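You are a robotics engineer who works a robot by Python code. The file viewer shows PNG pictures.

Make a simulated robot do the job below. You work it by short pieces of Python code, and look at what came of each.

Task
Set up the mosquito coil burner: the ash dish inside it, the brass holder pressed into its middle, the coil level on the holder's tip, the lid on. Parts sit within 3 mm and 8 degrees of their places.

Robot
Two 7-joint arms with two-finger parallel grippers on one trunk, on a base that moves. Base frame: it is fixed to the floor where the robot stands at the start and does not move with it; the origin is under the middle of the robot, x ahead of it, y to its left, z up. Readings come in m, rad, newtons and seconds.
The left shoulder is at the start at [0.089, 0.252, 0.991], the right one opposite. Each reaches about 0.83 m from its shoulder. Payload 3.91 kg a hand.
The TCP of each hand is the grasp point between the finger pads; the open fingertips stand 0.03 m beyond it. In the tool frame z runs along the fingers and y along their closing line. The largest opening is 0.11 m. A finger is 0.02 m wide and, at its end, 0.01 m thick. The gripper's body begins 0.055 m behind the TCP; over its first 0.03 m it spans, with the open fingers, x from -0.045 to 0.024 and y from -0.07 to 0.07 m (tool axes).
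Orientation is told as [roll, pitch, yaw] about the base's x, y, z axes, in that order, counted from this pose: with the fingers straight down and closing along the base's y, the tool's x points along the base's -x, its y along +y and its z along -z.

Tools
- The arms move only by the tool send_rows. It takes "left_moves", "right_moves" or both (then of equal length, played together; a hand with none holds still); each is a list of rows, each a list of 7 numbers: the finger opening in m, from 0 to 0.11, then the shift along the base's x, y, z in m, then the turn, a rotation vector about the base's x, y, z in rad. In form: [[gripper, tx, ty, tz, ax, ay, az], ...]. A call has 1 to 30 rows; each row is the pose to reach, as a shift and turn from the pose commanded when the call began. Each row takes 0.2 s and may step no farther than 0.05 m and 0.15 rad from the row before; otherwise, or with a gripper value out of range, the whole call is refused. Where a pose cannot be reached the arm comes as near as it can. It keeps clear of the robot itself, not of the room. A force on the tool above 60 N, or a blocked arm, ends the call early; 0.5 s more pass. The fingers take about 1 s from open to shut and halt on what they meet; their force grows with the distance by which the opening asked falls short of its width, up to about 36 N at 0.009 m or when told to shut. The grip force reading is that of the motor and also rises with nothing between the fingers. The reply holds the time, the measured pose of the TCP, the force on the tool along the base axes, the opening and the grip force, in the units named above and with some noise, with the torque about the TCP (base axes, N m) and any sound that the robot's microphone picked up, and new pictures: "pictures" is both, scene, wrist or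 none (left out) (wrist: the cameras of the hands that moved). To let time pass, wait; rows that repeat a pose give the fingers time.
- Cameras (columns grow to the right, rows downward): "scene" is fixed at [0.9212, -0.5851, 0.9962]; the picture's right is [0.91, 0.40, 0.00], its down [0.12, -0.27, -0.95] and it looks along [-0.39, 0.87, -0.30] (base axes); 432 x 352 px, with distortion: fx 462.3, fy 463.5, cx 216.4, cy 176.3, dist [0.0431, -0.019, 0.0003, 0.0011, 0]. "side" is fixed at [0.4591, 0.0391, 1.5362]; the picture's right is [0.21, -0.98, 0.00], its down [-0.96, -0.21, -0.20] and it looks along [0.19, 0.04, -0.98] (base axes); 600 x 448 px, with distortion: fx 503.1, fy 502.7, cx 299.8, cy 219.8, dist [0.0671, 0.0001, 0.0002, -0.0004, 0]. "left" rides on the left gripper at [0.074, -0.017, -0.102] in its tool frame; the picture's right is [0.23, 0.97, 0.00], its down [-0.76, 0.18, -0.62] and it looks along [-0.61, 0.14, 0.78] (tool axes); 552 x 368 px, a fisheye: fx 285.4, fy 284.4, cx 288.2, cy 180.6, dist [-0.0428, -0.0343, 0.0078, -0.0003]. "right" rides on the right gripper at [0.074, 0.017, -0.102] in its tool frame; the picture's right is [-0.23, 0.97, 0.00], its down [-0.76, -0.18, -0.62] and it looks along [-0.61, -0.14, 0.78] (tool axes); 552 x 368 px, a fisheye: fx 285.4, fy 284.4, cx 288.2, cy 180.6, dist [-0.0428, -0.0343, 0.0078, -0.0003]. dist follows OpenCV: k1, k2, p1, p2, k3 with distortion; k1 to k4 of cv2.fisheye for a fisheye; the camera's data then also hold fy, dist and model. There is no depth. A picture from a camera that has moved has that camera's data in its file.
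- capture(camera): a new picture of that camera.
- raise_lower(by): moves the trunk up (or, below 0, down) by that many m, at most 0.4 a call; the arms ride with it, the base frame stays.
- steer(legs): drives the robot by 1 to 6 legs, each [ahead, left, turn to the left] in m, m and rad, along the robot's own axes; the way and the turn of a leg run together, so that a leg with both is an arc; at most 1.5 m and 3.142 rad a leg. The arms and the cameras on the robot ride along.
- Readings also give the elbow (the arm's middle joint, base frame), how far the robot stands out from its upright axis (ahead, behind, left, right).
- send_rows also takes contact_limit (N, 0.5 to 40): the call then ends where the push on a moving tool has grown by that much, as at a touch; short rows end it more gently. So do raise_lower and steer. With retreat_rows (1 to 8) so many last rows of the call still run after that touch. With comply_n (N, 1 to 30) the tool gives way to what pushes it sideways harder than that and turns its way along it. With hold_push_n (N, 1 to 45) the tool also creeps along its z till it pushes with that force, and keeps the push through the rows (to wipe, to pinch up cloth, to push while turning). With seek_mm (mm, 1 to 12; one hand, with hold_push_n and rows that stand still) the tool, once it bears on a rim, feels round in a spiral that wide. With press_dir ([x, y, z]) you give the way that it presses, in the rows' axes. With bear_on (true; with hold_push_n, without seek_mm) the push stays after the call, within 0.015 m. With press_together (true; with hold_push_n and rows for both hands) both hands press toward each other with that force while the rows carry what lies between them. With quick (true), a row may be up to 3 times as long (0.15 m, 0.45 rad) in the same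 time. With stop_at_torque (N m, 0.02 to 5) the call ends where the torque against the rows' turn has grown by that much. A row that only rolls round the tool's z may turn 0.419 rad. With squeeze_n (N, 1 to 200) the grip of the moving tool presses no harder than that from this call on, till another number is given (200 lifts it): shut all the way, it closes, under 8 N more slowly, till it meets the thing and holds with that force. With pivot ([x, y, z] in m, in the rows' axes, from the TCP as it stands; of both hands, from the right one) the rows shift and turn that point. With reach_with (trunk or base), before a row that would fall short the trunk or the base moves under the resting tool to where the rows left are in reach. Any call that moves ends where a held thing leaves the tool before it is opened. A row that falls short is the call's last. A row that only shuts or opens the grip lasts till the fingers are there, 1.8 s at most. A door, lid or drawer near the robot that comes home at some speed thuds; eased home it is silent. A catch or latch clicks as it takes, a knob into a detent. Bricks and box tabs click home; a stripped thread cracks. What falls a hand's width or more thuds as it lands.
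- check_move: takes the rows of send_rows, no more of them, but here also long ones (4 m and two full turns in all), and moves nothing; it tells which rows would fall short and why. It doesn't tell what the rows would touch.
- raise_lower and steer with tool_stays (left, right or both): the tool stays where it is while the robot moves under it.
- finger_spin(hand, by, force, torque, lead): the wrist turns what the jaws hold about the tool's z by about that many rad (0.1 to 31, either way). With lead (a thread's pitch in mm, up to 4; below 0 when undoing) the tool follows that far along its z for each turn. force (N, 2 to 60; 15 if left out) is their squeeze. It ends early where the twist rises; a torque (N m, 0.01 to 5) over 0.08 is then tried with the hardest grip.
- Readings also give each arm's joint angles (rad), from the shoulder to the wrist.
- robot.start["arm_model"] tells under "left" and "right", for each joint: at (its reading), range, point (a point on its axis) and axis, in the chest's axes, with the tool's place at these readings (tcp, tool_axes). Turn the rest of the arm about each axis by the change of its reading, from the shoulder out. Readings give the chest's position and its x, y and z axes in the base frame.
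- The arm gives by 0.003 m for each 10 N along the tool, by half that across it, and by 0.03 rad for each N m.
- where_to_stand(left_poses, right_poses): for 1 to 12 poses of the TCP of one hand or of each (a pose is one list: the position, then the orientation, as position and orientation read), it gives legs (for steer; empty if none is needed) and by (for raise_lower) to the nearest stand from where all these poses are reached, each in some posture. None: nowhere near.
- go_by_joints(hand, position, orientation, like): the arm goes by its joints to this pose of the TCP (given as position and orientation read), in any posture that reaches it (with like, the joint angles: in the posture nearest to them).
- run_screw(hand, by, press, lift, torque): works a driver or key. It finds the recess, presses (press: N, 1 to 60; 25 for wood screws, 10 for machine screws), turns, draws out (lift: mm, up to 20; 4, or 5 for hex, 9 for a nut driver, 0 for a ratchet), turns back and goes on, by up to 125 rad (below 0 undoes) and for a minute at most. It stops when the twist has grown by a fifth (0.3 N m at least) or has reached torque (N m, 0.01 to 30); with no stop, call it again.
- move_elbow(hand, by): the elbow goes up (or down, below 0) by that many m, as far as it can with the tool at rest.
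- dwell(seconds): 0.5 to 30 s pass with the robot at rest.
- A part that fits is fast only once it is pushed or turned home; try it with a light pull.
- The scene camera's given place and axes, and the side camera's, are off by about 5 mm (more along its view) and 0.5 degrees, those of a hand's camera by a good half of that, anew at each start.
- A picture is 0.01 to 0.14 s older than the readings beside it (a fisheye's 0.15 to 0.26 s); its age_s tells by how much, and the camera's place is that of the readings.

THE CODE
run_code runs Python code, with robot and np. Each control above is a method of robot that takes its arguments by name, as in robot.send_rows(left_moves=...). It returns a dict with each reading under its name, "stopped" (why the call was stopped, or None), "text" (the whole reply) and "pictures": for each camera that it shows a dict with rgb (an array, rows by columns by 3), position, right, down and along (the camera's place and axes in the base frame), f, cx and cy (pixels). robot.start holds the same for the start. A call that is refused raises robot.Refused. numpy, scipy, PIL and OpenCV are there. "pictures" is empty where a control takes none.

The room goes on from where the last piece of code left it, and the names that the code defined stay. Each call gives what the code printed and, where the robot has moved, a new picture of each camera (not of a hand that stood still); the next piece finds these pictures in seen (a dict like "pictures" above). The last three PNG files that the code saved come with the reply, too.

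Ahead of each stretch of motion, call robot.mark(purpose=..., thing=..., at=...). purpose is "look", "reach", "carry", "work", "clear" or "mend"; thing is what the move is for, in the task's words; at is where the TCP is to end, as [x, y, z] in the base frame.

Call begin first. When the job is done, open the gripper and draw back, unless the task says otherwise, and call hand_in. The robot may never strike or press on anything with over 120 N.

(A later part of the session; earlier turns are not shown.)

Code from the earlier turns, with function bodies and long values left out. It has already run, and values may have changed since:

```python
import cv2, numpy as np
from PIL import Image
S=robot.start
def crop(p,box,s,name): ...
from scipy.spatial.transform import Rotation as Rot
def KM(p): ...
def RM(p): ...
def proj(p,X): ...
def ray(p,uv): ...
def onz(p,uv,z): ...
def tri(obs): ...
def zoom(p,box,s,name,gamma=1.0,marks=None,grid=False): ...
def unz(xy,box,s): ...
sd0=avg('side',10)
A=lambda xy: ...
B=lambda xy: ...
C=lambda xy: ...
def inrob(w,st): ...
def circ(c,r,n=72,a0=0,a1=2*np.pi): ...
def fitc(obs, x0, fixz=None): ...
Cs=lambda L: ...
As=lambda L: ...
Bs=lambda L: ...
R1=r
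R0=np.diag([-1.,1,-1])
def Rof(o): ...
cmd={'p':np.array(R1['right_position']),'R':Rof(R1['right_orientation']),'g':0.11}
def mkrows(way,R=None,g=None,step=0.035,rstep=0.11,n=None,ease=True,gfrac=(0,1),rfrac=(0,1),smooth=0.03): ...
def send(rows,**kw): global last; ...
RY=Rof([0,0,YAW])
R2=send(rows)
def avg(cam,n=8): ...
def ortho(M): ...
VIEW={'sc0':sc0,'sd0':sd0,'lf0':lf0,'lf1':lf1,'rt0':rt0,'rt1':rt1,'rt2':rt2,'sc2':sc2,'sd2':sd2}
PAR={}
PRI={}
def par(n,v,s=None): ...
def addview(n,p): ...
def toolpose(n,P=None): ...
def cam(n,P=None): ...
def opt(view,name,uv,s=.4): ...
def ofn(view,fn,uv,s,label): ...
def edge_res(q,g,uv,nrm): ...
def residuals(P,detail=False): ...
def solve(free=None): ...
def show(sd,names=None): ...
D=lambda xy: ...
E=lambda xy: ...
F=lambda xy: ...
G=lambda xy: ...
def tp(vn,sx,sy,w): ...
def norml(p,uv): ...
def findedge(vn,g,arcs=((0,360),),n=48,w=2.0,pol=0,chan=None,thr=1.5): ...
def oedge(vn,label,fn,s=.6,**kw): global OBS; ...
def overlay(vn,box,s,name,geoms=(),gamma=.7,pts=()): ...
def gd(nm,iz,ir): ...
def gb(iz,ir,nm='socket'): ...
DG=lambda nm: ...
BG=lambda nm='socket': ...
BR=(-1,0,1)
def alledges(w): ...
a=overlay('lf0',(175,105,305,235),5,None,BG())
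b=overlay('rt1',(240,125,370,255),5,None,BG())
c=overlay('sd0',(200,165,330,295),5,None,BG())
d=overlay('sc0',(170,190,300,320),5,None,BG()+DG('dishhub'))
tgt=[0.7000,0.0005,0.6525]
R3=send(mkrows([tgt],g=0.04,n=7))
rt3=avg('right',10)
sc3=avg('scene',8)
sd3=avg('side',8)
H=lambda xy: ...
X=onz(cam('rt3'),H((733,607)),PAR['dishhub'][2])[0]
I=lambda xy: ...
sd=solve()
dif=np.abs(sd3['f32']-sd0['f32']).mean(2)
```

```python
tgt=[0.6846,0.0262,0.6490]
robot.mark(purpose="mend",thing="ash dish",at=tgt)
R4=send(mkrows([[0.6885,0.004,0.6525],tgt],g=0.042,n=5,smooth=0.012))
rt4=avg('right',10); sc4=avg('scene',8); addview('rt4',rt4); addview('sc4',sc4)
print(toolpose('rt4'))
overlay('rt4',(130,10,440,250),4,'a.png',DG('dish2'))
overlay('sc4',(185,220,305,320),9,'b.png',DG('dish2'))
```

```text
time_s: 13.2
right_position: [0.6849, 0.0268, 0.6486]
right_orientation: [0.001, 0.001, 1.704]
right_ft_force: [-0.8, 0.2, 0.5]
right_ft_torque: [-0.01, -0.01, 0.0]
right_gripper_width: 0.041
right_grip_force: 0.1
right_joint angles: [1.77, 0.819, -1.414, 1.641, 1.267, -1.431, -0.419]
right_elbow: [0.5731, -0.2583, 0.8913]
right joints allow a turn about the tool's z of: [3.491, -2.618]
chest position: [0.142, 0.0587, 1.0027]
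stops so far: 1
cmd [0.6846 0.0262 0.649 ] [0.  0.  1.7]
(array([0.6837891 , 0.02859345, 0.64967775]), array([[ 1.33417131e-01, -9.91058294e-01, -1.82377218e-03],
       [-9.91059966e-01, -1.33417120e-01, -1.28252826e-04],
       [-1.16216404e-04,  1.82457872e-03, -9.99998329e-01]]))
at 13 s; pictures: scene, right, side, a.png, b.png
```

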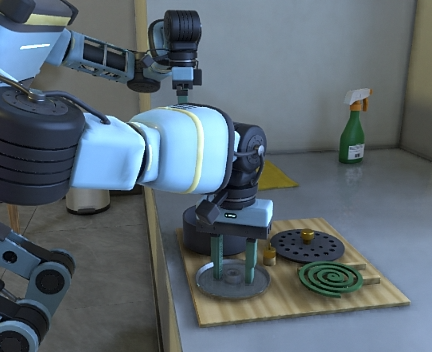

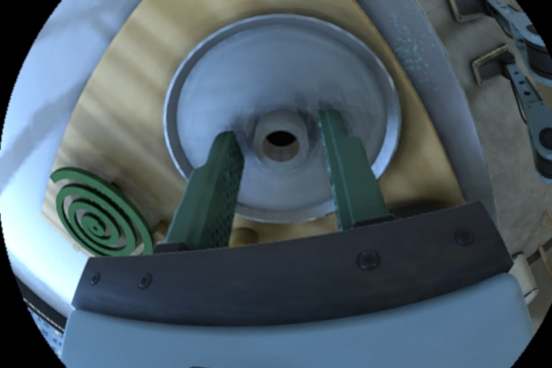

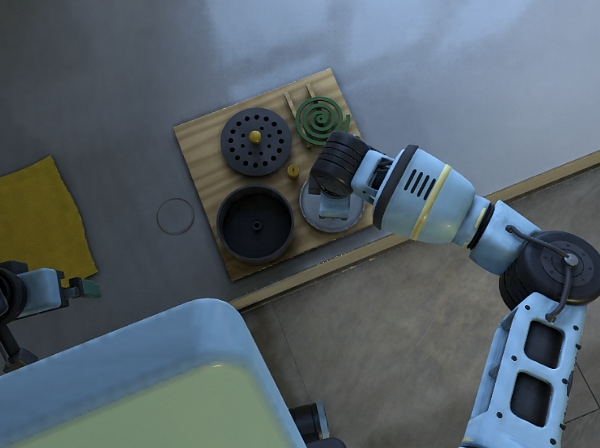

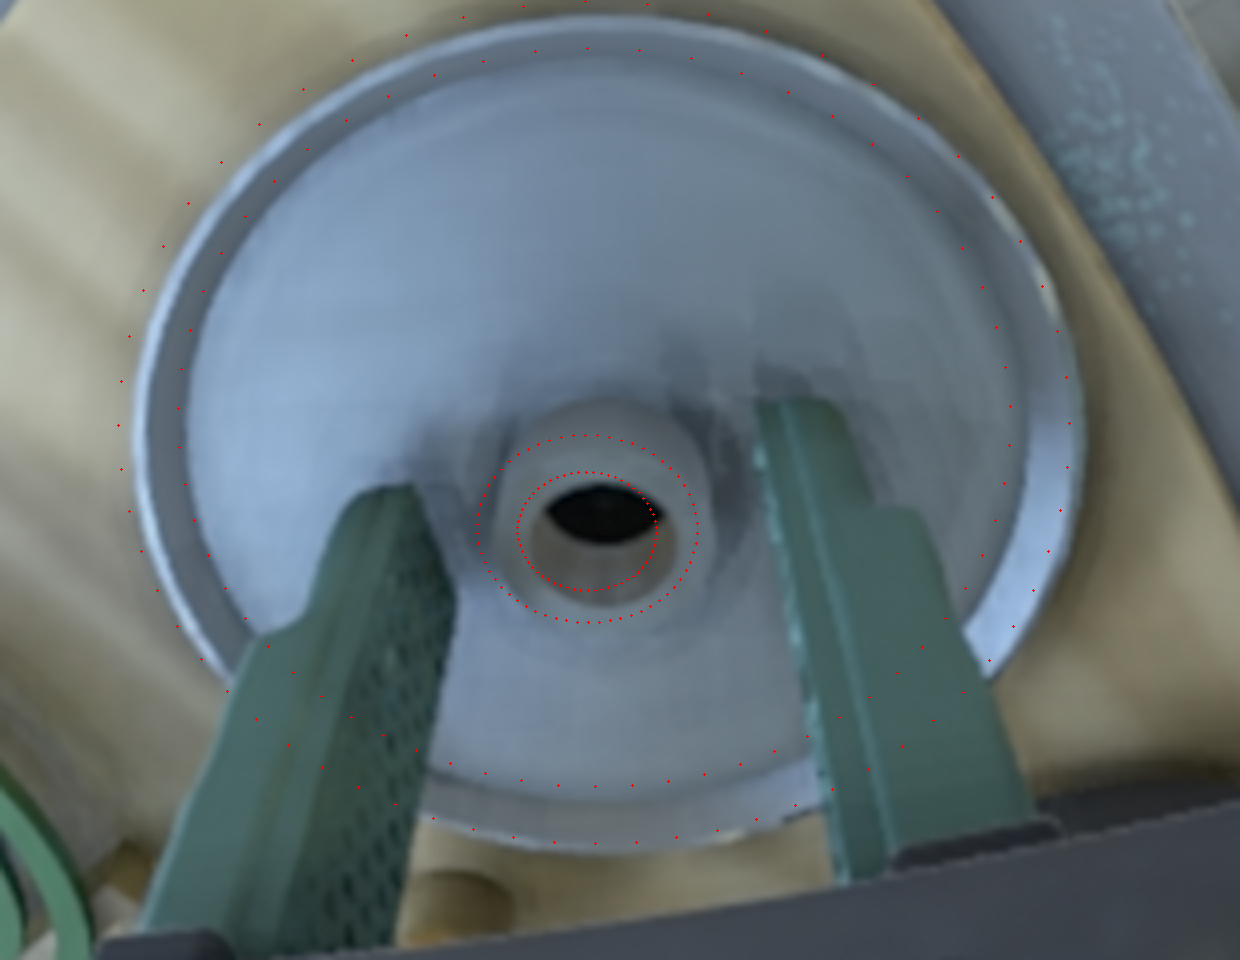

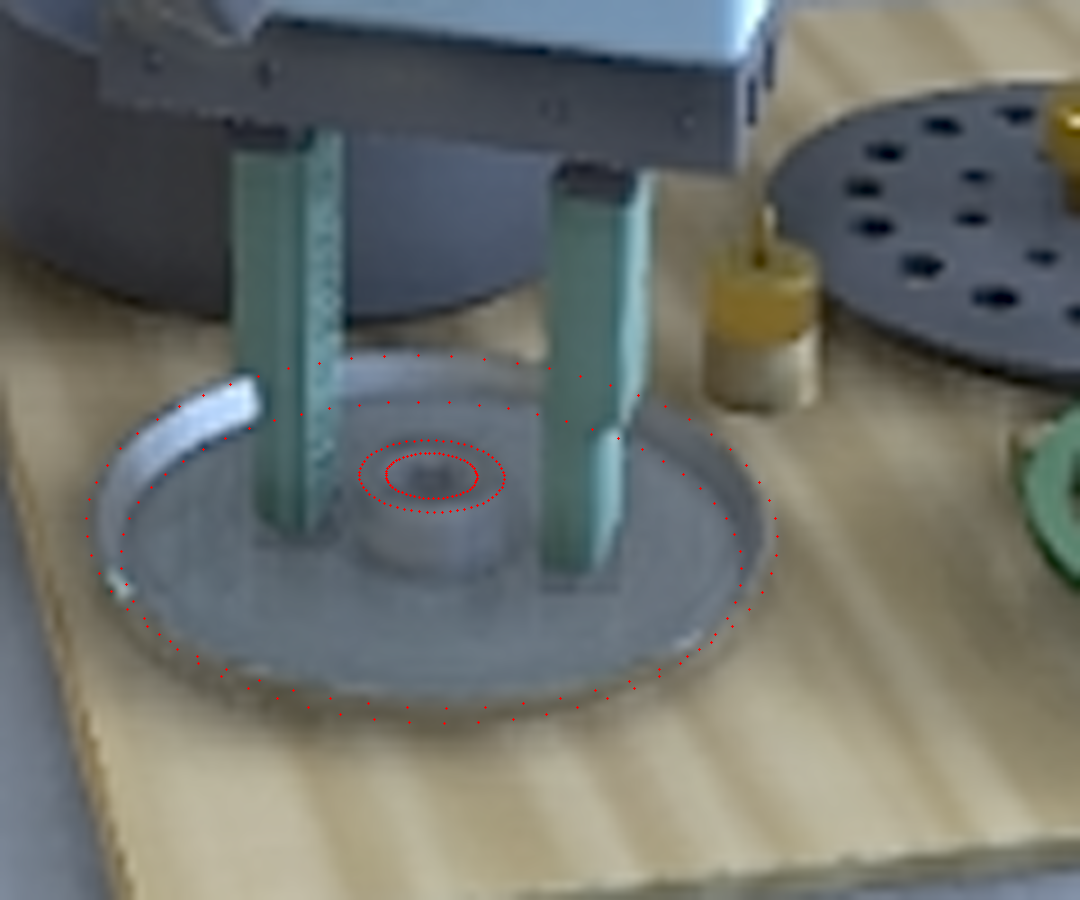

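```python
def settp(n,r,side='right',c=None):
    p=np.array(r[side+'_position']); 
    if c is not None: p=0.6*p+0.4*np.array(c)
    VIEW[n]['tp']=(p,Rof(r[side+'_orientation'])@R0)
    par('v_'+n,np.zeros(6),[.0004]*3+[.0012]*3)
def toolpose(n,P=None):
    P=P or PAR; t,Rt=VIEW[n]['tp']; v=P['v_'+n]; return t+v[:3],Rot.from_rotvec(v[3:]).as_matrix()@Rt
settp('rt0',S); settp('lf0',S,'left'); settp('rt1',R1); settp('lf1',R1,'left')
settp('rt2',R2,c=[.7,.001,.735]); settp('rt3',R3,c=[.7,.0005,.6525]); settp('rt4',R4,c=[0.6846,0.0262,0.6490])
J=lambda xy: unz(xy,(130,10),4)
opt('rt4','dish2',J((604,545)),1.5)
ofn('rt4',tp('rt4',1,-1,.041),J((412,483)),.7,'f+-'); ofn('rt4',tp('rt4',-1,-1,.041),J((457,600)),1,'f--'); ofn('rt4',tp('rt4',1,1,.041),J((755,402)),.7,'f++')
ofn('sc4',tp('rt4',1,1,.041),I((307,535)),.6,'f++'); ofn('sc4',tp('rt4',1,-1,.041),I((541,571)),.6,'f+-')
sd=solve()
for w in (4,1.5):
    oedge('rt4','dishrim',gd('dish2',0,1),arcs=((-200,20),),chan=BR,pol=-1,w=w)
    oedge('rt4','hubin',gd('dish2',None,3),pol=1,w=w,n=24)
    oedge('rt4','dishfloor',gd('dish2',4,5),arcs=((-200,-140),(-40,20)),pol=-1,w=w)
    oedge('sc4','dishrim',gd('dish2',0,1),arcs=((110,210),),chan=BR,pol=-1,w=w)
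    sd=solve()
show(sd); _=residuals(PAR,True)
t,Rt=toolpose('rt4'); print('hub in tool',Rt.T@(PAR['dish2']-t))
overlay('rt4',(130,10,440,250),4,'a.png',DG('dish2'))
```

```text
m_scene [ -0.1   1.1 -11.5   2.3  -6.5   0.5] +- [2.2 2.1 2.5 2.6 2.9 2.7]
m_side [ 0.4  0.5  2.2  5.3 -1.6 -5. ] +- [3.1 3.1 2.2 3.4 3.3 2.7]
m_left [-0.5 -1.4 -2.6  4.  -6.5  0.1] +- [1.  1.2 1.1 3.1 2.6 2.3]
m_right [ 3.5 -1.   8.1  4.8 -8.3 -6.1] +- [0.3 0.5 0.8 2.2 2.1 2.2]
v_lf0 [-0.1  0.3 -0.   0.5  0.2  0.2] +- [0.4 0.4 0.4 1.2 1.2 1.2]
v_lf1 [ 0.2 -0.3  0.   0.2 -0.4  0.1] +- [0.4 0.4 0.4 1.2 1.2 1.2]
v_rt0 [ 0.  0. -0. -0. -0. -0.] +- [0.4 0.4 0.4 1.2 1.2 1.2]
v_rt1 [-0.1 -0.2  0.1 -0.6 -0.2  0.1] +- [0.4 0.4 0.4 1.2 1.1 1.2]
v_rt2 [-0.1  0.1  0.3  0.6  0.5 -0.1] +- [0.3 0.3 0.3 1.2 1.2 1.2]
dishhub [6.996e+02 1.000e-01 6.295e+02] +- [0.3 0.4 0.8]
holdertop [719.9 107.  639.4] +- [0.5 0.7 1. ]
knobtop [766.6 189.3 648.5] +- [0.8 1.  1.3]
coilhole [833.3  78.  629.9] +- [0.7 0.8 1. ]
coilend [853.1  29.2 628. ] +- [1.  1.1 1.5]
rail1 [874.2 155.1 624.1] +- [1.3 1.8 1.9]
rail2 [900.3 117.2 623.9] +- [1.2 1.8 1.8]
cornerFR [948.3  82.4 611. ] +- [1.3 1.4 1.6]
cornerNR [684.3 -97.1 611.4] +- [1.1 1.4 1.6]
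cornerNL [498.6 173.9 610.8] +- [0.9 0.9 1.7]
cornerFL [762.7 350.8 614.7] +- [1.5 2.1 2.4]
socket [605.7 150.2 635.2] +- [0.5 0.5 1. ]
fing [ 9.4 29.9  1.2] +- [0.2 0.5 0.2]
dishg [ -8.3  61.8  13.    8.4 -15.   55.6] +- [0.2 0.2 5.  0.1 0.3 0.2]
burng [ 34.5  68.   63.5   7.5   4.2 -14.   64. ] +- [0.6 0.2 0.1 6.  6.  6.  6. ]
v_rt3 [-0.2 -0.  -0.1 -0.   0.1  0. ] +- [0.3 0.3 0.3 1.2 1.2 1.2]
dish2 [684.3  25.9 629.8] +- [0.3 0.4 0.8]
v_rt4 [ 0.3  0.  -0.2 -0.   0.4 -0. ] +- [0.3 0.3 0.3 1.2 1.2 1.2]
sc0 dishhub [-0.16 -0.02]
sd0 dishhub [ 0.04 -0.24]
sc0 holdertop [-0.13  0.6 ]
sd0 holdertop [0.15 0.09]
sc0 knobtop [-0.29  0.1 ]
sd0 knobtop [-0.04 -0.31]
sc0 coilhole [-0.22  0.15]
sd0 coilhole [-0.07 -0.08]
sc0 coilend [-0.34  0.17]
sd0 coilend [-0.14 -0.27]
sc0 rail1 [-0.24  0.1 ]
sd0 rail1 [-0.03 -0.29]
sc0 rail2 [-0.07  0.03]
sd0 rail2 [-0.01 -0.09]
sc0 cornerFR [-0.03  0.07]
sd0 cornerFR [-0.27  0.24]
sc0 cornerNR [ 0.43 -0.07]
sd0 cornerNR [0.19 0.57]
sc0 cornerNL [-0.1   0.37]
sd0 cornerNL [-0.59 -0.34]
lf0 cornerNL [0.61 0.35]
sc0 cornerFL [ 0.35 -0.13]
sd0 cornerFL [0.04 0.33]
sd0 socket [-0.07 -0.09]
lf0 socket [-0.11 -0.12]
rt2 dishhub [-0.21  0.66]
rt2 holdertop [0.04 0.27]
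rt2 coilhole [-0.1   0.07]
rt2 coilend [-0.16  0.06]
rt2 cornerFR [-0.46  0.03]
rt1 socket [-0.3  -0.12]
rt1 dishhub [0.27 0.58]
rt1 holdertop [0.   0.41]
rt1 cornerNL [-0.64 -0.38]
lf1 socket [-0.84  0.21]
lf1 cornerNL [-1.1  -0.99]
rt2 f+- [-0.16 -0.32]
rt2 f-- [0.05 0.02]
rt2 f++ [0.   0.04]
sc2 f++ [-0.65 -0.12]
sc2 f+- [0.14 0.17]
rt1 f+- [ 0.02 -0.39]
rt1 f-- [0.63 0.75]
rt1 f++ [-1.46 -0.18]
rt2 dishrim ('n', 38, 'mean', np.float64(-0.02), 'rms', np.float64(0.29))
sd0 dishrim ('n', 48, 'mean', np.float64(0.05), 'rms', np.float64(0.23))
sc0 dishrim ('n', 27, 'mean', np.float64(-0.09), 'rms', np.float64(0.29))
rt2 hubin ('n', 24, 'mean', np.float64(-0.32), 'rms', np.float64(0.4))
rt2 dishfloor ('n', 26, 'mean', np.float64(0.06), 'rms', np.float64(0.37))
lf0 rimin ('n', 32, 'mean', np.float64(0.02), 'rms', np.float64(0.14))
rt1 rimin ('n', 34, 'mean', np.float64(-0.14), 'rms', np.float64(0.24))
lf1 rimin ('n', 46, 'mean', np.float64(0.19), 'rms', np.float64(0.53))
lf0 rimout ('n', 14, 'mean', np.float64(-0.07), 'rms', np.float64(0.13))
rt1 rimout ('n', 14, 'mean', np.float64(0.15), 'rms', np.float64(0.26))
lf1 rimout ('n', 14, 'mean', np.float64(0.07), 'rms', np.float64(0.18))
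sc0 rimout ('n', 22, 'mean', np.float64(-0.1), 'rms', np.float64(0.22))
sc0 rimin ('n', 18, 'mean', np.float64(-0.09), 'rms', np.float64(0.22))
sd0 rimout ('n', 24, 'mean', np.float64(-0.05), 'rms', np.float64(0.18))
sd0 rimin ('n', 44, 'mean', np.float64(0.05), 'rms', np.float64(0.18))
rt3 dish2 [-0.03  0.51]
rt3 dishrim ('n', 23, 'mean', np.float64(0.07), 'rms', np.float64(0.39))
rt3 dishfloor ('n', 14, 'mean', np.float64(-0.2), 'rms', np.float64(0.79))
sd3 dishrim ('n', 31, 'mean', np.float64(0.01), 'rms', np.float64(0.25))
rt3 f+- [ 0.16 -0.51]
rt3 f-- [ 0.02 -0.27]
rt3 f++ [-0.11  0.23]
sc3 f++ [ 0.01 -0.15]
sc3 f+- [ 0.07 -0.27]
rt4 dish2 [-0.29  0.68]
rt4 f+- [ 0.23 -0.53]
rt4 f-- [ 0.39 -0.08]
rt4 f++ [-0.09  1.04]
sc4 f++ [-0.17 -0.45]
sc4 f+- [ 0.17 -0.49]
rt4 dishrim ('n', 30, 'mean', np.float64(-0.01), 'rms', np.float64(0.4))
rt4 hubin ('n', 24, 'mean', np.float64(0.21), 'rms', np.float64(0.32))
rt4 dishfloor ('n', 13, 'mean', np.float64(-0.17), 'rms', np.float64(0.91))
sc4 dishrim ('n', 13, 'mean', np.float64(-0.04), 'rms', np.float64(0.33))
hub in tool [0.00053917 0.00085046 0.01881413]
at 13 s; pictures: a.png
```

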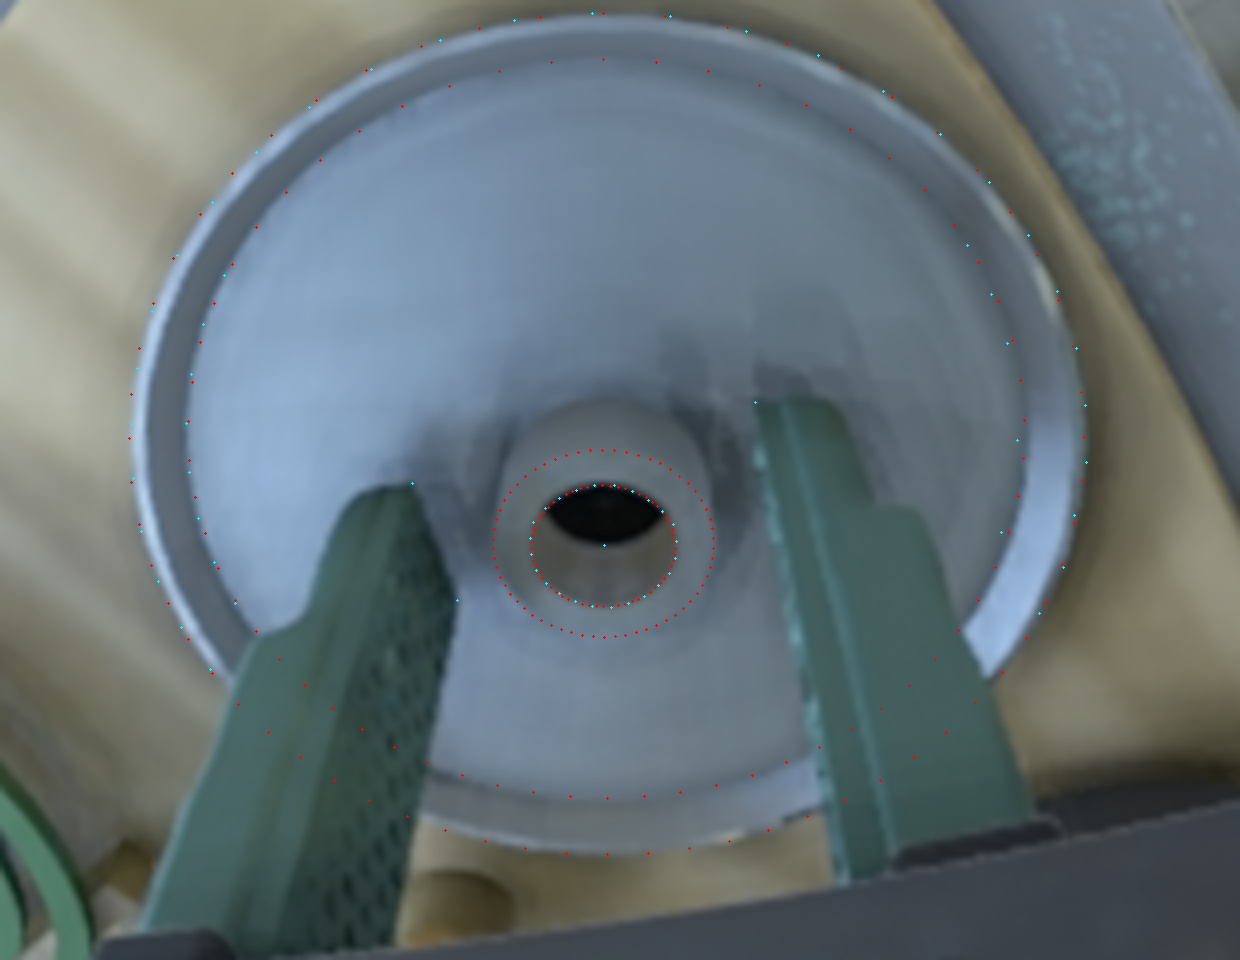

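```python
robot.mark(purpose="reach",thing="ash dish",at=cmd['p'].tolist())
R5=send([[0.0,0,0,0,0,0,0]],squeeze_n=20)
if 0.02<R5['right_gripper_width']<0.03:
    tgt=[0.6057,0.1505,0.716]
    robot.mark(purpose="carry",thing="ash dish",at=tgt)
    p=cmd['p']
    R6=send(mkrows([[p[0],p[1],0.735],[tgt[0],tgt[1],0.735],tgt],smooth=0.035,step=0.028))
    rt6=avg('right',10); sc6=avg('scene',8); sd6=avg('side',6)
    for n,q in (('rt6',rt6),('sc6',sc6),('sd6',sd6)): addview(n,q)
    settp('rt6',R6,c=cmd['p'])
    t,Rt=toolpose('rt6'); par('dish3',t+Rt@np.array([0.0005,0,0.0188]))
    overlay('rt6',(130,0,440,250),4,'a.png',DG('dish3')+BG()[:2])
    overlay('sc6',(165,150,275,270),9,'b.png',DG('dish3')+BG()[:2])
```

```text
time_s: 14.5
right_position: [0.6848, 0.0273, 0.6486]
right_orientation: [0.003, 0.001, 1.704]
right_ft_force: [1.1, 0.5, 0.3]
right_mean force: [0.16, 0.19, 0.1]
right_ft_torque: [0.03, -0.01, -0.02]
right_gripper_width: 0.0252
right_grip_force: 17.4
right_joint angles: [1.77, 0.817, -1.414, 1.639, 1.267, -1.433, -0.417]
right_elbow: [0.5734, -0.2573, 0.8927]
right joints allow a turn about the tool's z of: [3.491, -2.618]
chest position: [0.142, 0.0588, 1.0026]
stops so far: 1
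cmd [0.6846 0.0262 0.649 ] [0.  0.  1.7]
time_s: 17.3
right_position: [0.6067, 0.1515, 0.717]
right_orientation: [0.003, 0.002, 1.704]
right_ft_force: [0.1, 0.3, 0.8]
right_ft_torque: [0.01, 0.01, 0.01]
right_gripper_width: 0.0252
right_grip_force: 17.6
right_joint angles: [1.883, 0.529, -1.403, 1.707, 1.302, -1.613, -0.087]
right_elbow: [0.5911, -0.1568, 0.9023]
right joints allow a turn about the tool's z of: [3.316, -2.967]
chest position: [0.1424, 0.0593, 1.0028]
stops so far: 1
cmd [0.6057 0.1505 0.716 ] [0.  0.  1.7]
at 17 s; pictures: scene, right, side, a.png, b.png
```

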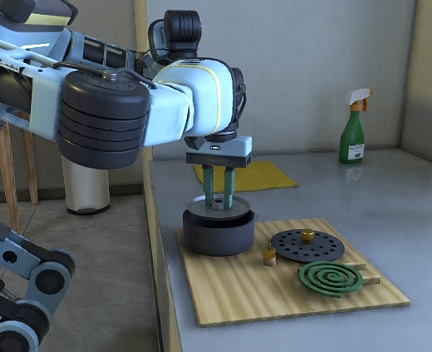

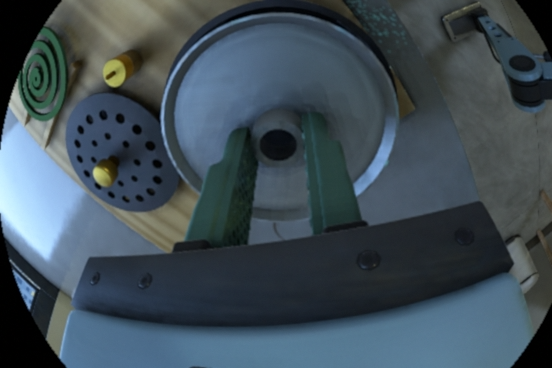

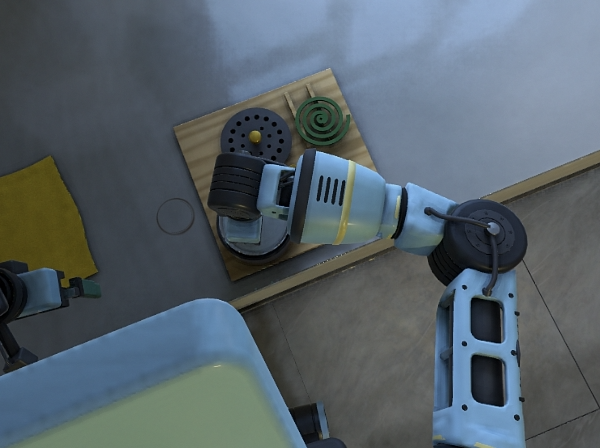

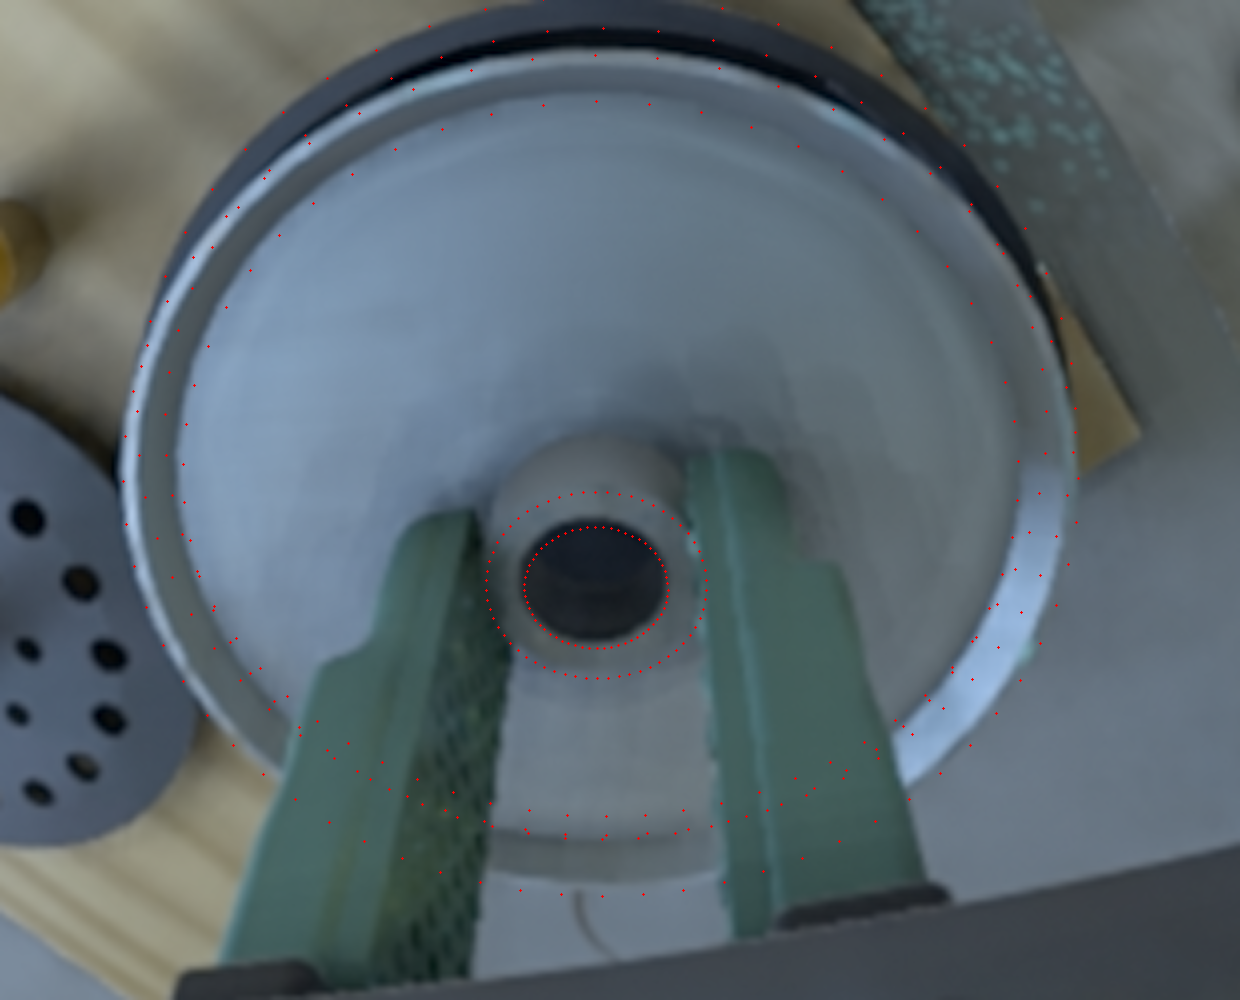

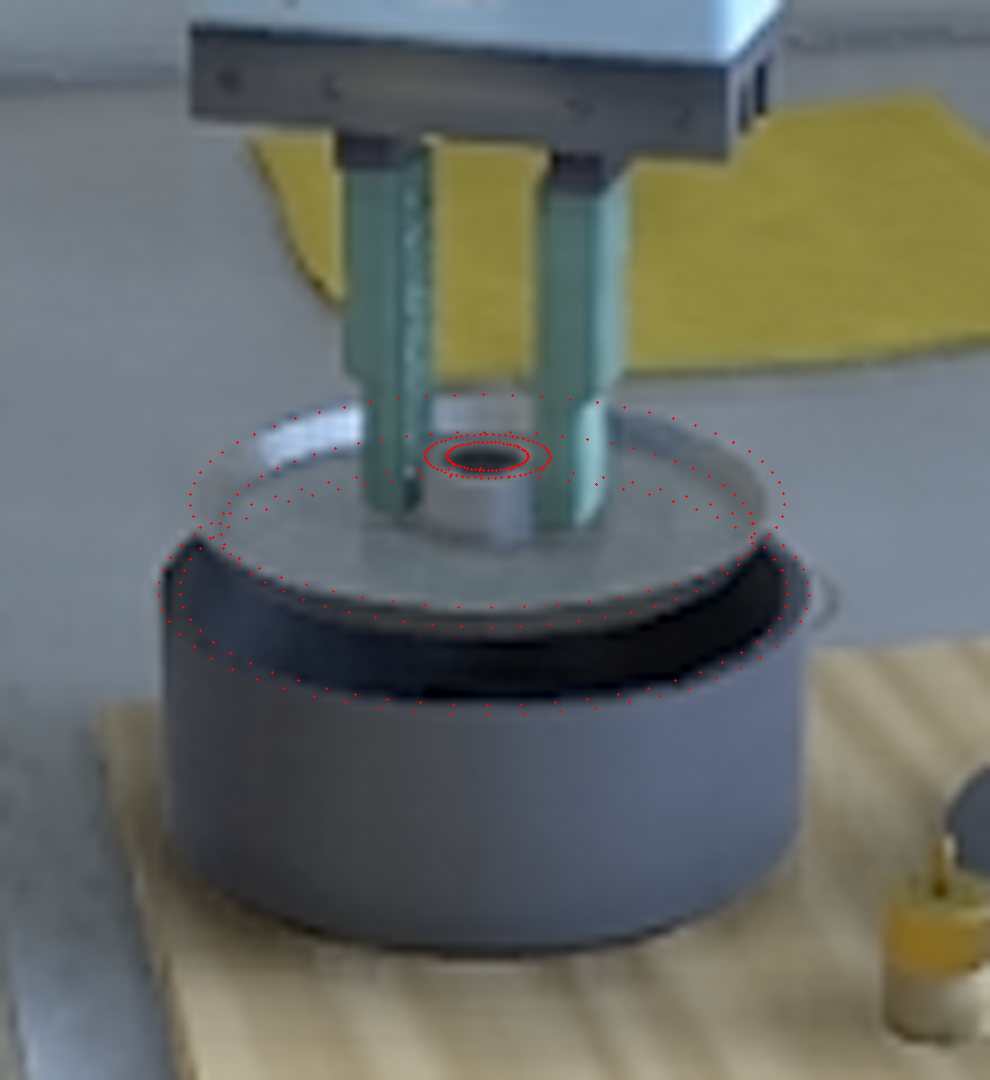

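```python
def darkspot(vn,X,rad=3,bright=False):
    uv=proj(cam(vn),X)[0]; im=VIEW[vn]['f32'].mean(2)
    for it in range(4):
        x0,y0=int(round(uv[0])),int(round(uv[1])); R=int(rad+2)
        ys,xs=np.mgrid[y0-R:y0+R+1,x0-R:x0+R+1]; v=im[ys,xs]; d=np.hypot(xs-uv[0],ys-uv[1])
        bg=np.median(v[(d>rad-.7)&(d<rad+.7)]); w=np.maximum((bg-v)*(-1 if bright else 1)-.15*np.abs(bg-v[d<rad]).max(),0)*(d<rad)
        uv=np.array([(w*xs).sum(),(w*ys).sum()])/w.sum()
    return uv
for w in (4,1.5):
    oedge('rt6','dishrim',gd('dish3',0,1),arcs=((-200,-160),(-20,40)),chan=BR,pol=-1,w=w,thr=3)
    oedge('rt6','dishrim2',gd('dish3',0,1),arcs=((-150,-25),),pol=-1,w=w)
    oedge('rt6','hubin',gd('dish3',None,3),pol=1,w=w,n=24)
    oedge('rt6','rimin',gb(0,2),arcs=((-115,-50),),pol=1,w=2)
    oedge('rt6','rimout',gb(0,1),arcs=((-65,-25),(-135,-115)),pol=1,w=2)
    PRI['dish3']=(PRI['dish3'][0],np.array([.01,.01,.0005]))
    sd=solve(['dish3','v_rt6'])
opt('rt6','cornerNL',unz((1143,435),(130,0),4),1)
opt('rt6','coilhole',darkspot('rt6',PAR['coilhole'],2),.7)
sd=solve(); show(sd,['m_right','v_rt6','socket','dish3','holdertop','coilhole','knobtop','burng'])
t,Rt=toolpose('rt6'); print('hub in tool',Rt.T@(PAR['dish3']-t),'need',PAR['socket']-PAR['dish3'])
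overlay('rt6',(130,0,440,250),4,'a.png',DG('dish3')+BG()[:2])
overlay('rt6',(0,20,190,220),6,'b.png',pts=[PAR['knobtop'],PAR['coilhole'],PAR['holdertop']])
```

```text
m_right [ 3.5 -0.9  8.1  5.1 -7.8 -6.2] +- [0.3 0.4 0.6 2.  1.8 2. ]
v_rt6 [-0.3  0.   0.1 -0.2 -0.2  0.3] +- [0.3 0.3 0.3 1.2 1.1 1.2]
socket [606.1 150.2 635.3] +- [0.3 0.4 0.9]
dish3 [606.2 149.7 697.7] +- [0.4 0.4 0.4]
holdertop [720.  106.9 639.5] +- [0.5 0.7 0.9]
coilhole [833.3  77.8 629.7] +- [0.6 0.7 0.9]
knobtop [766.9 189.  648.5] +- [0.8 0.9 1.1]
burng [ 34.5  67.9  63.5   7.5   4.2 -14.   64. ] +- [0.6 0.2 0.1 6.  6.  6.  6. ]
hub in tool [ 0.00139836 -0.00015156  0.01899689] need [-0.00010271  0.00050032 -0.06236598]
at 17 s; pictures: a.png, b.png
```

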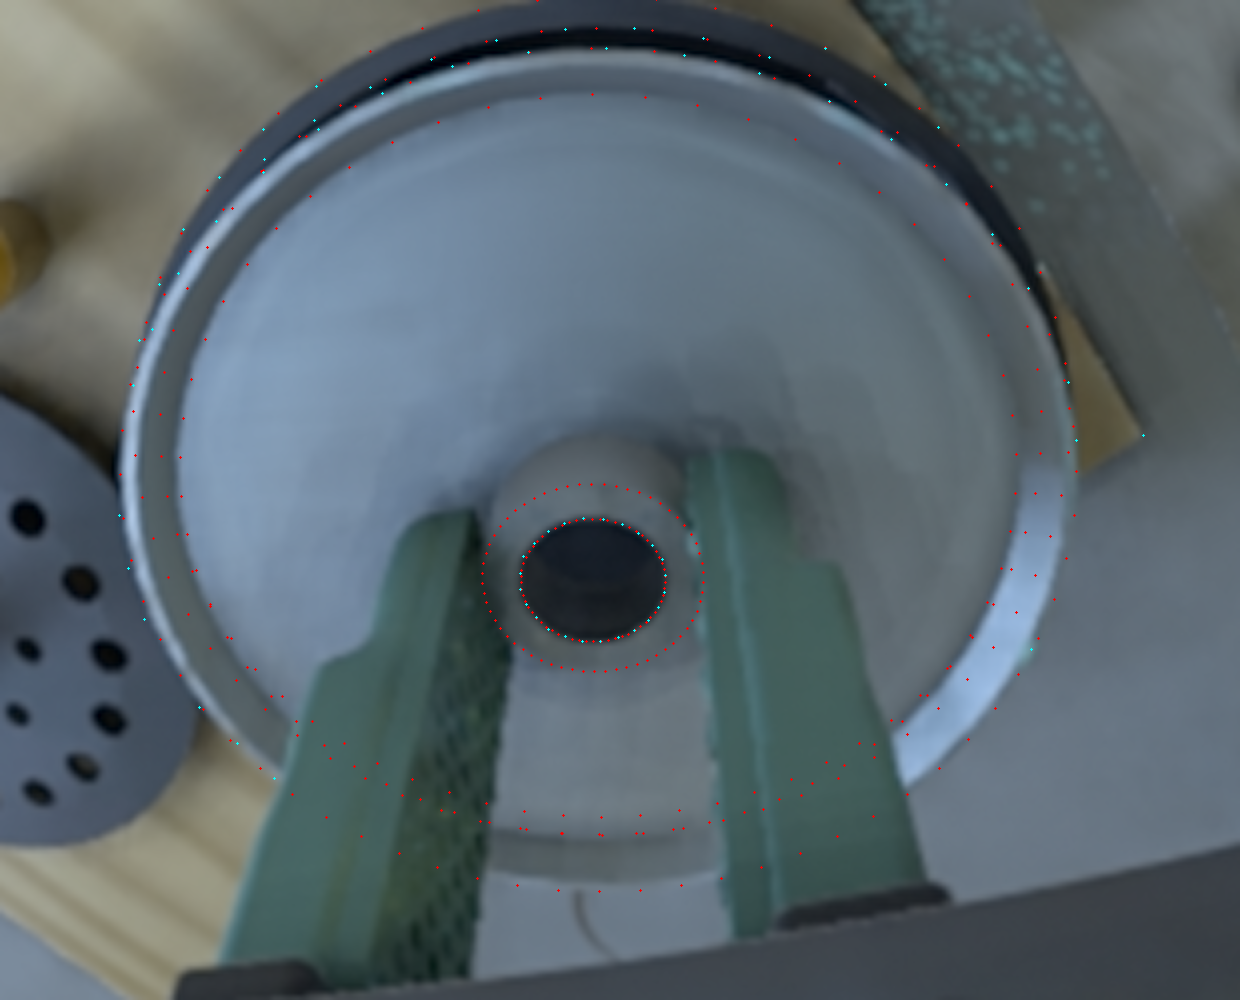

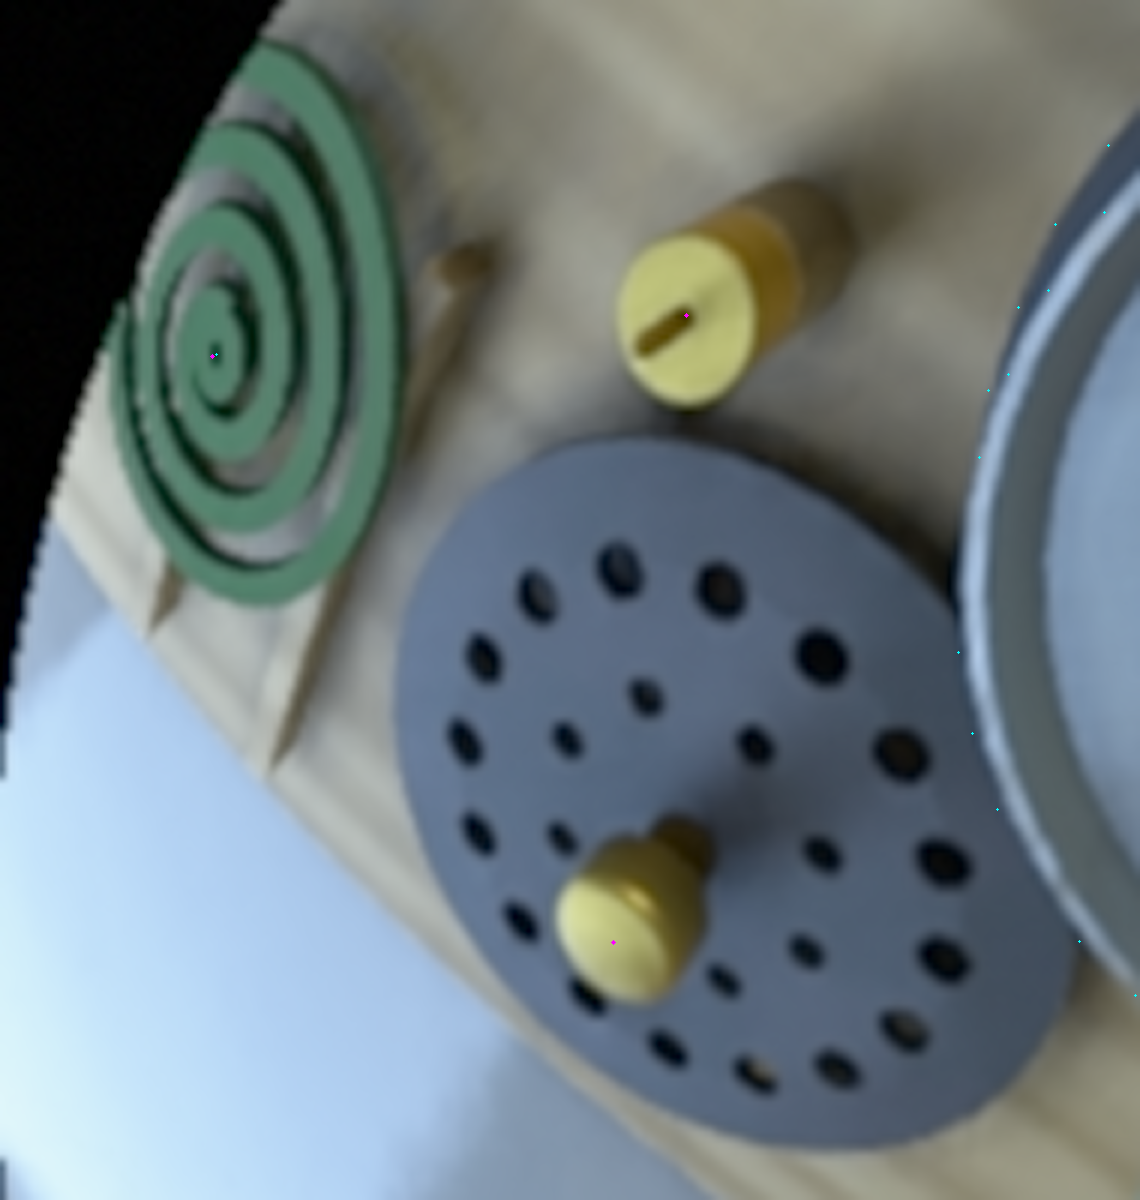

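```python
tgt=[0.6056,0.1509,0.649]
robot.mark(purpose="carry",thing="ash dish",at=[0.6056,0.1509,0.653])
R7=send(mkrows([[tgt[0],tgt[1],0.708],tgt],n=14,ease=False,smooth=0.004),contact_limit=4)
rt7=avg('right',10); addview('rt7',rt7); settp('rt7',R7)
t,Rt=toolpose('rt7'); par('dish4',t+Rt@np.array([0.0014,0,0.019]))
overlay('rt7',(100,0,470,250),3,'a.png',DG('dish4')+BG()[:4],gamma=.55)
```

```text
time_s: 20.8
right_position: [0.6077, 0.1522, 0.6533]
right_orientation: [0.001, 0.001, 1.704]
right_ft_force: [0.0, 0.5, -0.4]
right_ft_torque: [-0.02, 0.0, -0.01]
right_gripper_width: 0.0252
right_grip_force: 16.7
right_joint angles: [1.801, 0.51, -1.463, 1.634, 1.218, -1.503, -0.12]
right_elbow: [0.5822, -0.1544, 0.8748]
right joints allow a turn about the tool's z of: [3.491, -2.967]
chest position: [0.1424, 0.0594, 1.0025]
stops so far: 1
stopped in row 14 (right hand): the force on the tool changed by as much as was asked; the commanded pose now lies on the row's line, as far along as the tool got
cmd [0.6077 0.1522 0.6533] [1.000e-03 1.000e-03 1.704e+00]
at 21 s; pictures: scene, right, side, a.png
```

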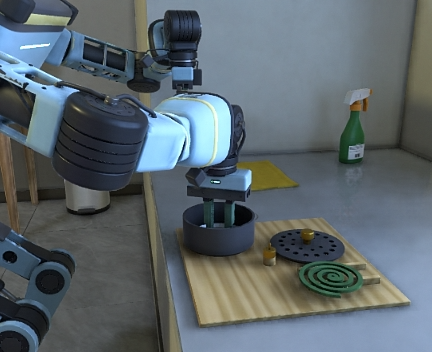

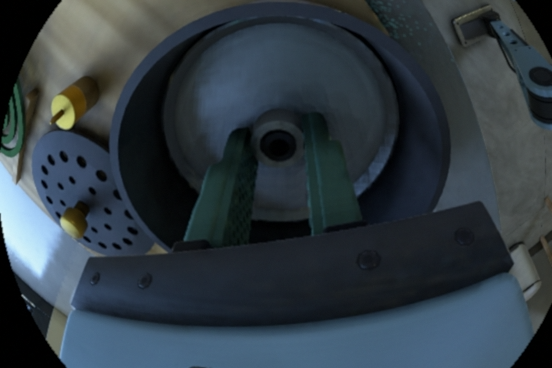

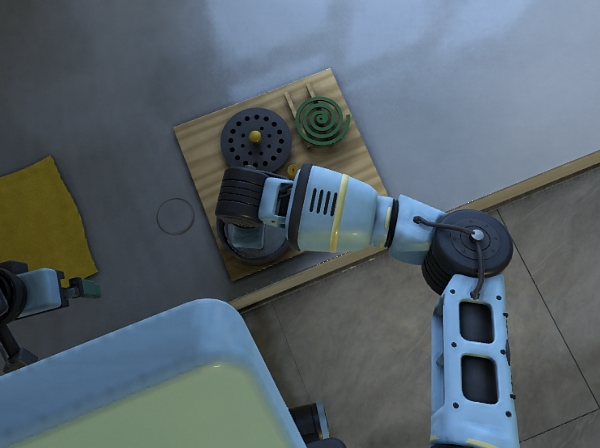

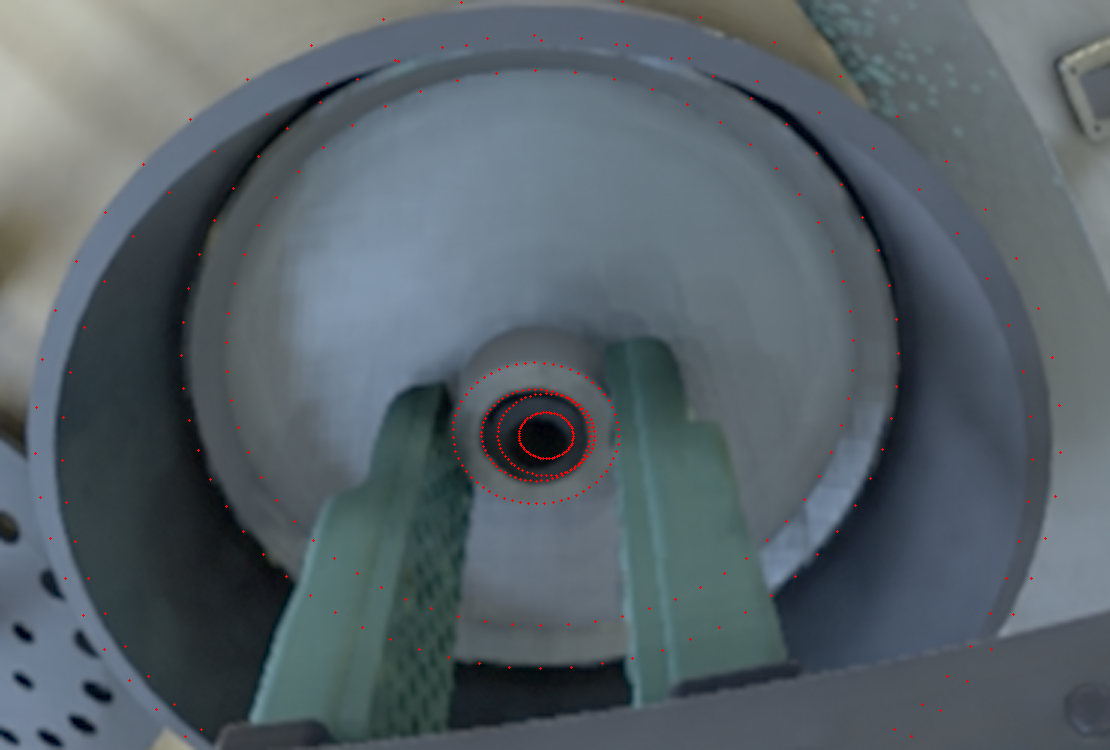

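```python
cmd['p']=np.array([0.6056,0.1509,0.6533]); cmd['R']=RY.copy()
robot.mark(purpose="clear",thing="ash dish",at=[0.6056,0.1509,0.6533])
send([[0.04,0,0,0,0,0,0]])
tgt=[0.7195,0.1065,0.705]
robot.mark(purpose="reach",thing="brass holder",at=tgt)
p=cmd['p']
R8=send(mkrows([[p[0],p[1],0.728],[tgt[0],tgt[1],0.728],tgt],smooth=0.03,step=0.03))
rt8=avg('right',10); sc8=avg('scene',8); sd8=avg('side',8)
for n,q in (('rt8',rt8),('sc8',sc8),('sd8',sd8)): addview(n,q)
settp('rt8',R8)
overlay('rt8',(0,0,552,260),2,'a.png',BG()[:2],pts=[PAR['knobtop'],PAR['coilhole'],PAR['holdertop']])
overlay('sd8',(210,80,400,270),5,'b.png',BG()[:4],pts=[PAR['knobtop'],PAR['coilhole'],PAR['holdertop']])
```

```text
time_s: 21.4
right_position: [0.6077, 0.1522, 0.6532]
right_orientation: [0.001, 0.001, 1.704]
right_ft_force: [-0.5, 0.2, 0.4]
right_mean force: [0.09, 0.44, 0.02]
right_ft_torque: [-0.02, 0.03, 0.02]
right_gripper_width: 0.0402
right_grip_force: 0.0
right_joint angles: [1.801, 0.51, -1.463, 1.634, 1.218, -1.503, -0.12]
right_elbow: [0.5834, -0.1555, 0.875]
right joints allow a turn about the tool's z of: [3.491, -2.967]
chest position: [0.1424, 0.0594, 1.0025]
stops so far: 1
cmd [0.6056 0.1509 0.6533] [0.  0.  1.7]
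time_s: 23.8
right_position: [0.7212, 0.1065, 0.7044]
right_orientation: [0.003, 0.0, 1.705]
right_ft_force: [-0.5, 0.6, 0.0]
right_ft_torque: [-0.02, -0.01, 0.0]
right_gripper_width: 0.0402
right_grip_force: 0.0
right_joint angles: [1.899, 0.579, -1.374, 1.372, 1.319, -1.55, -0.468]
right_elbow: [0.5933, -0.1744, 0.9117]
right joints allow a turn about the tool's z of: [3.491, -2.443]
chest position: [0.1424, 0.0593, 1.003]
stops so far: 1
cmd [0.7195 0.1065 0.705 ] [0.  0.  1.7]
at 24 s; pictures: scene, right, side, a.png, b.png
```

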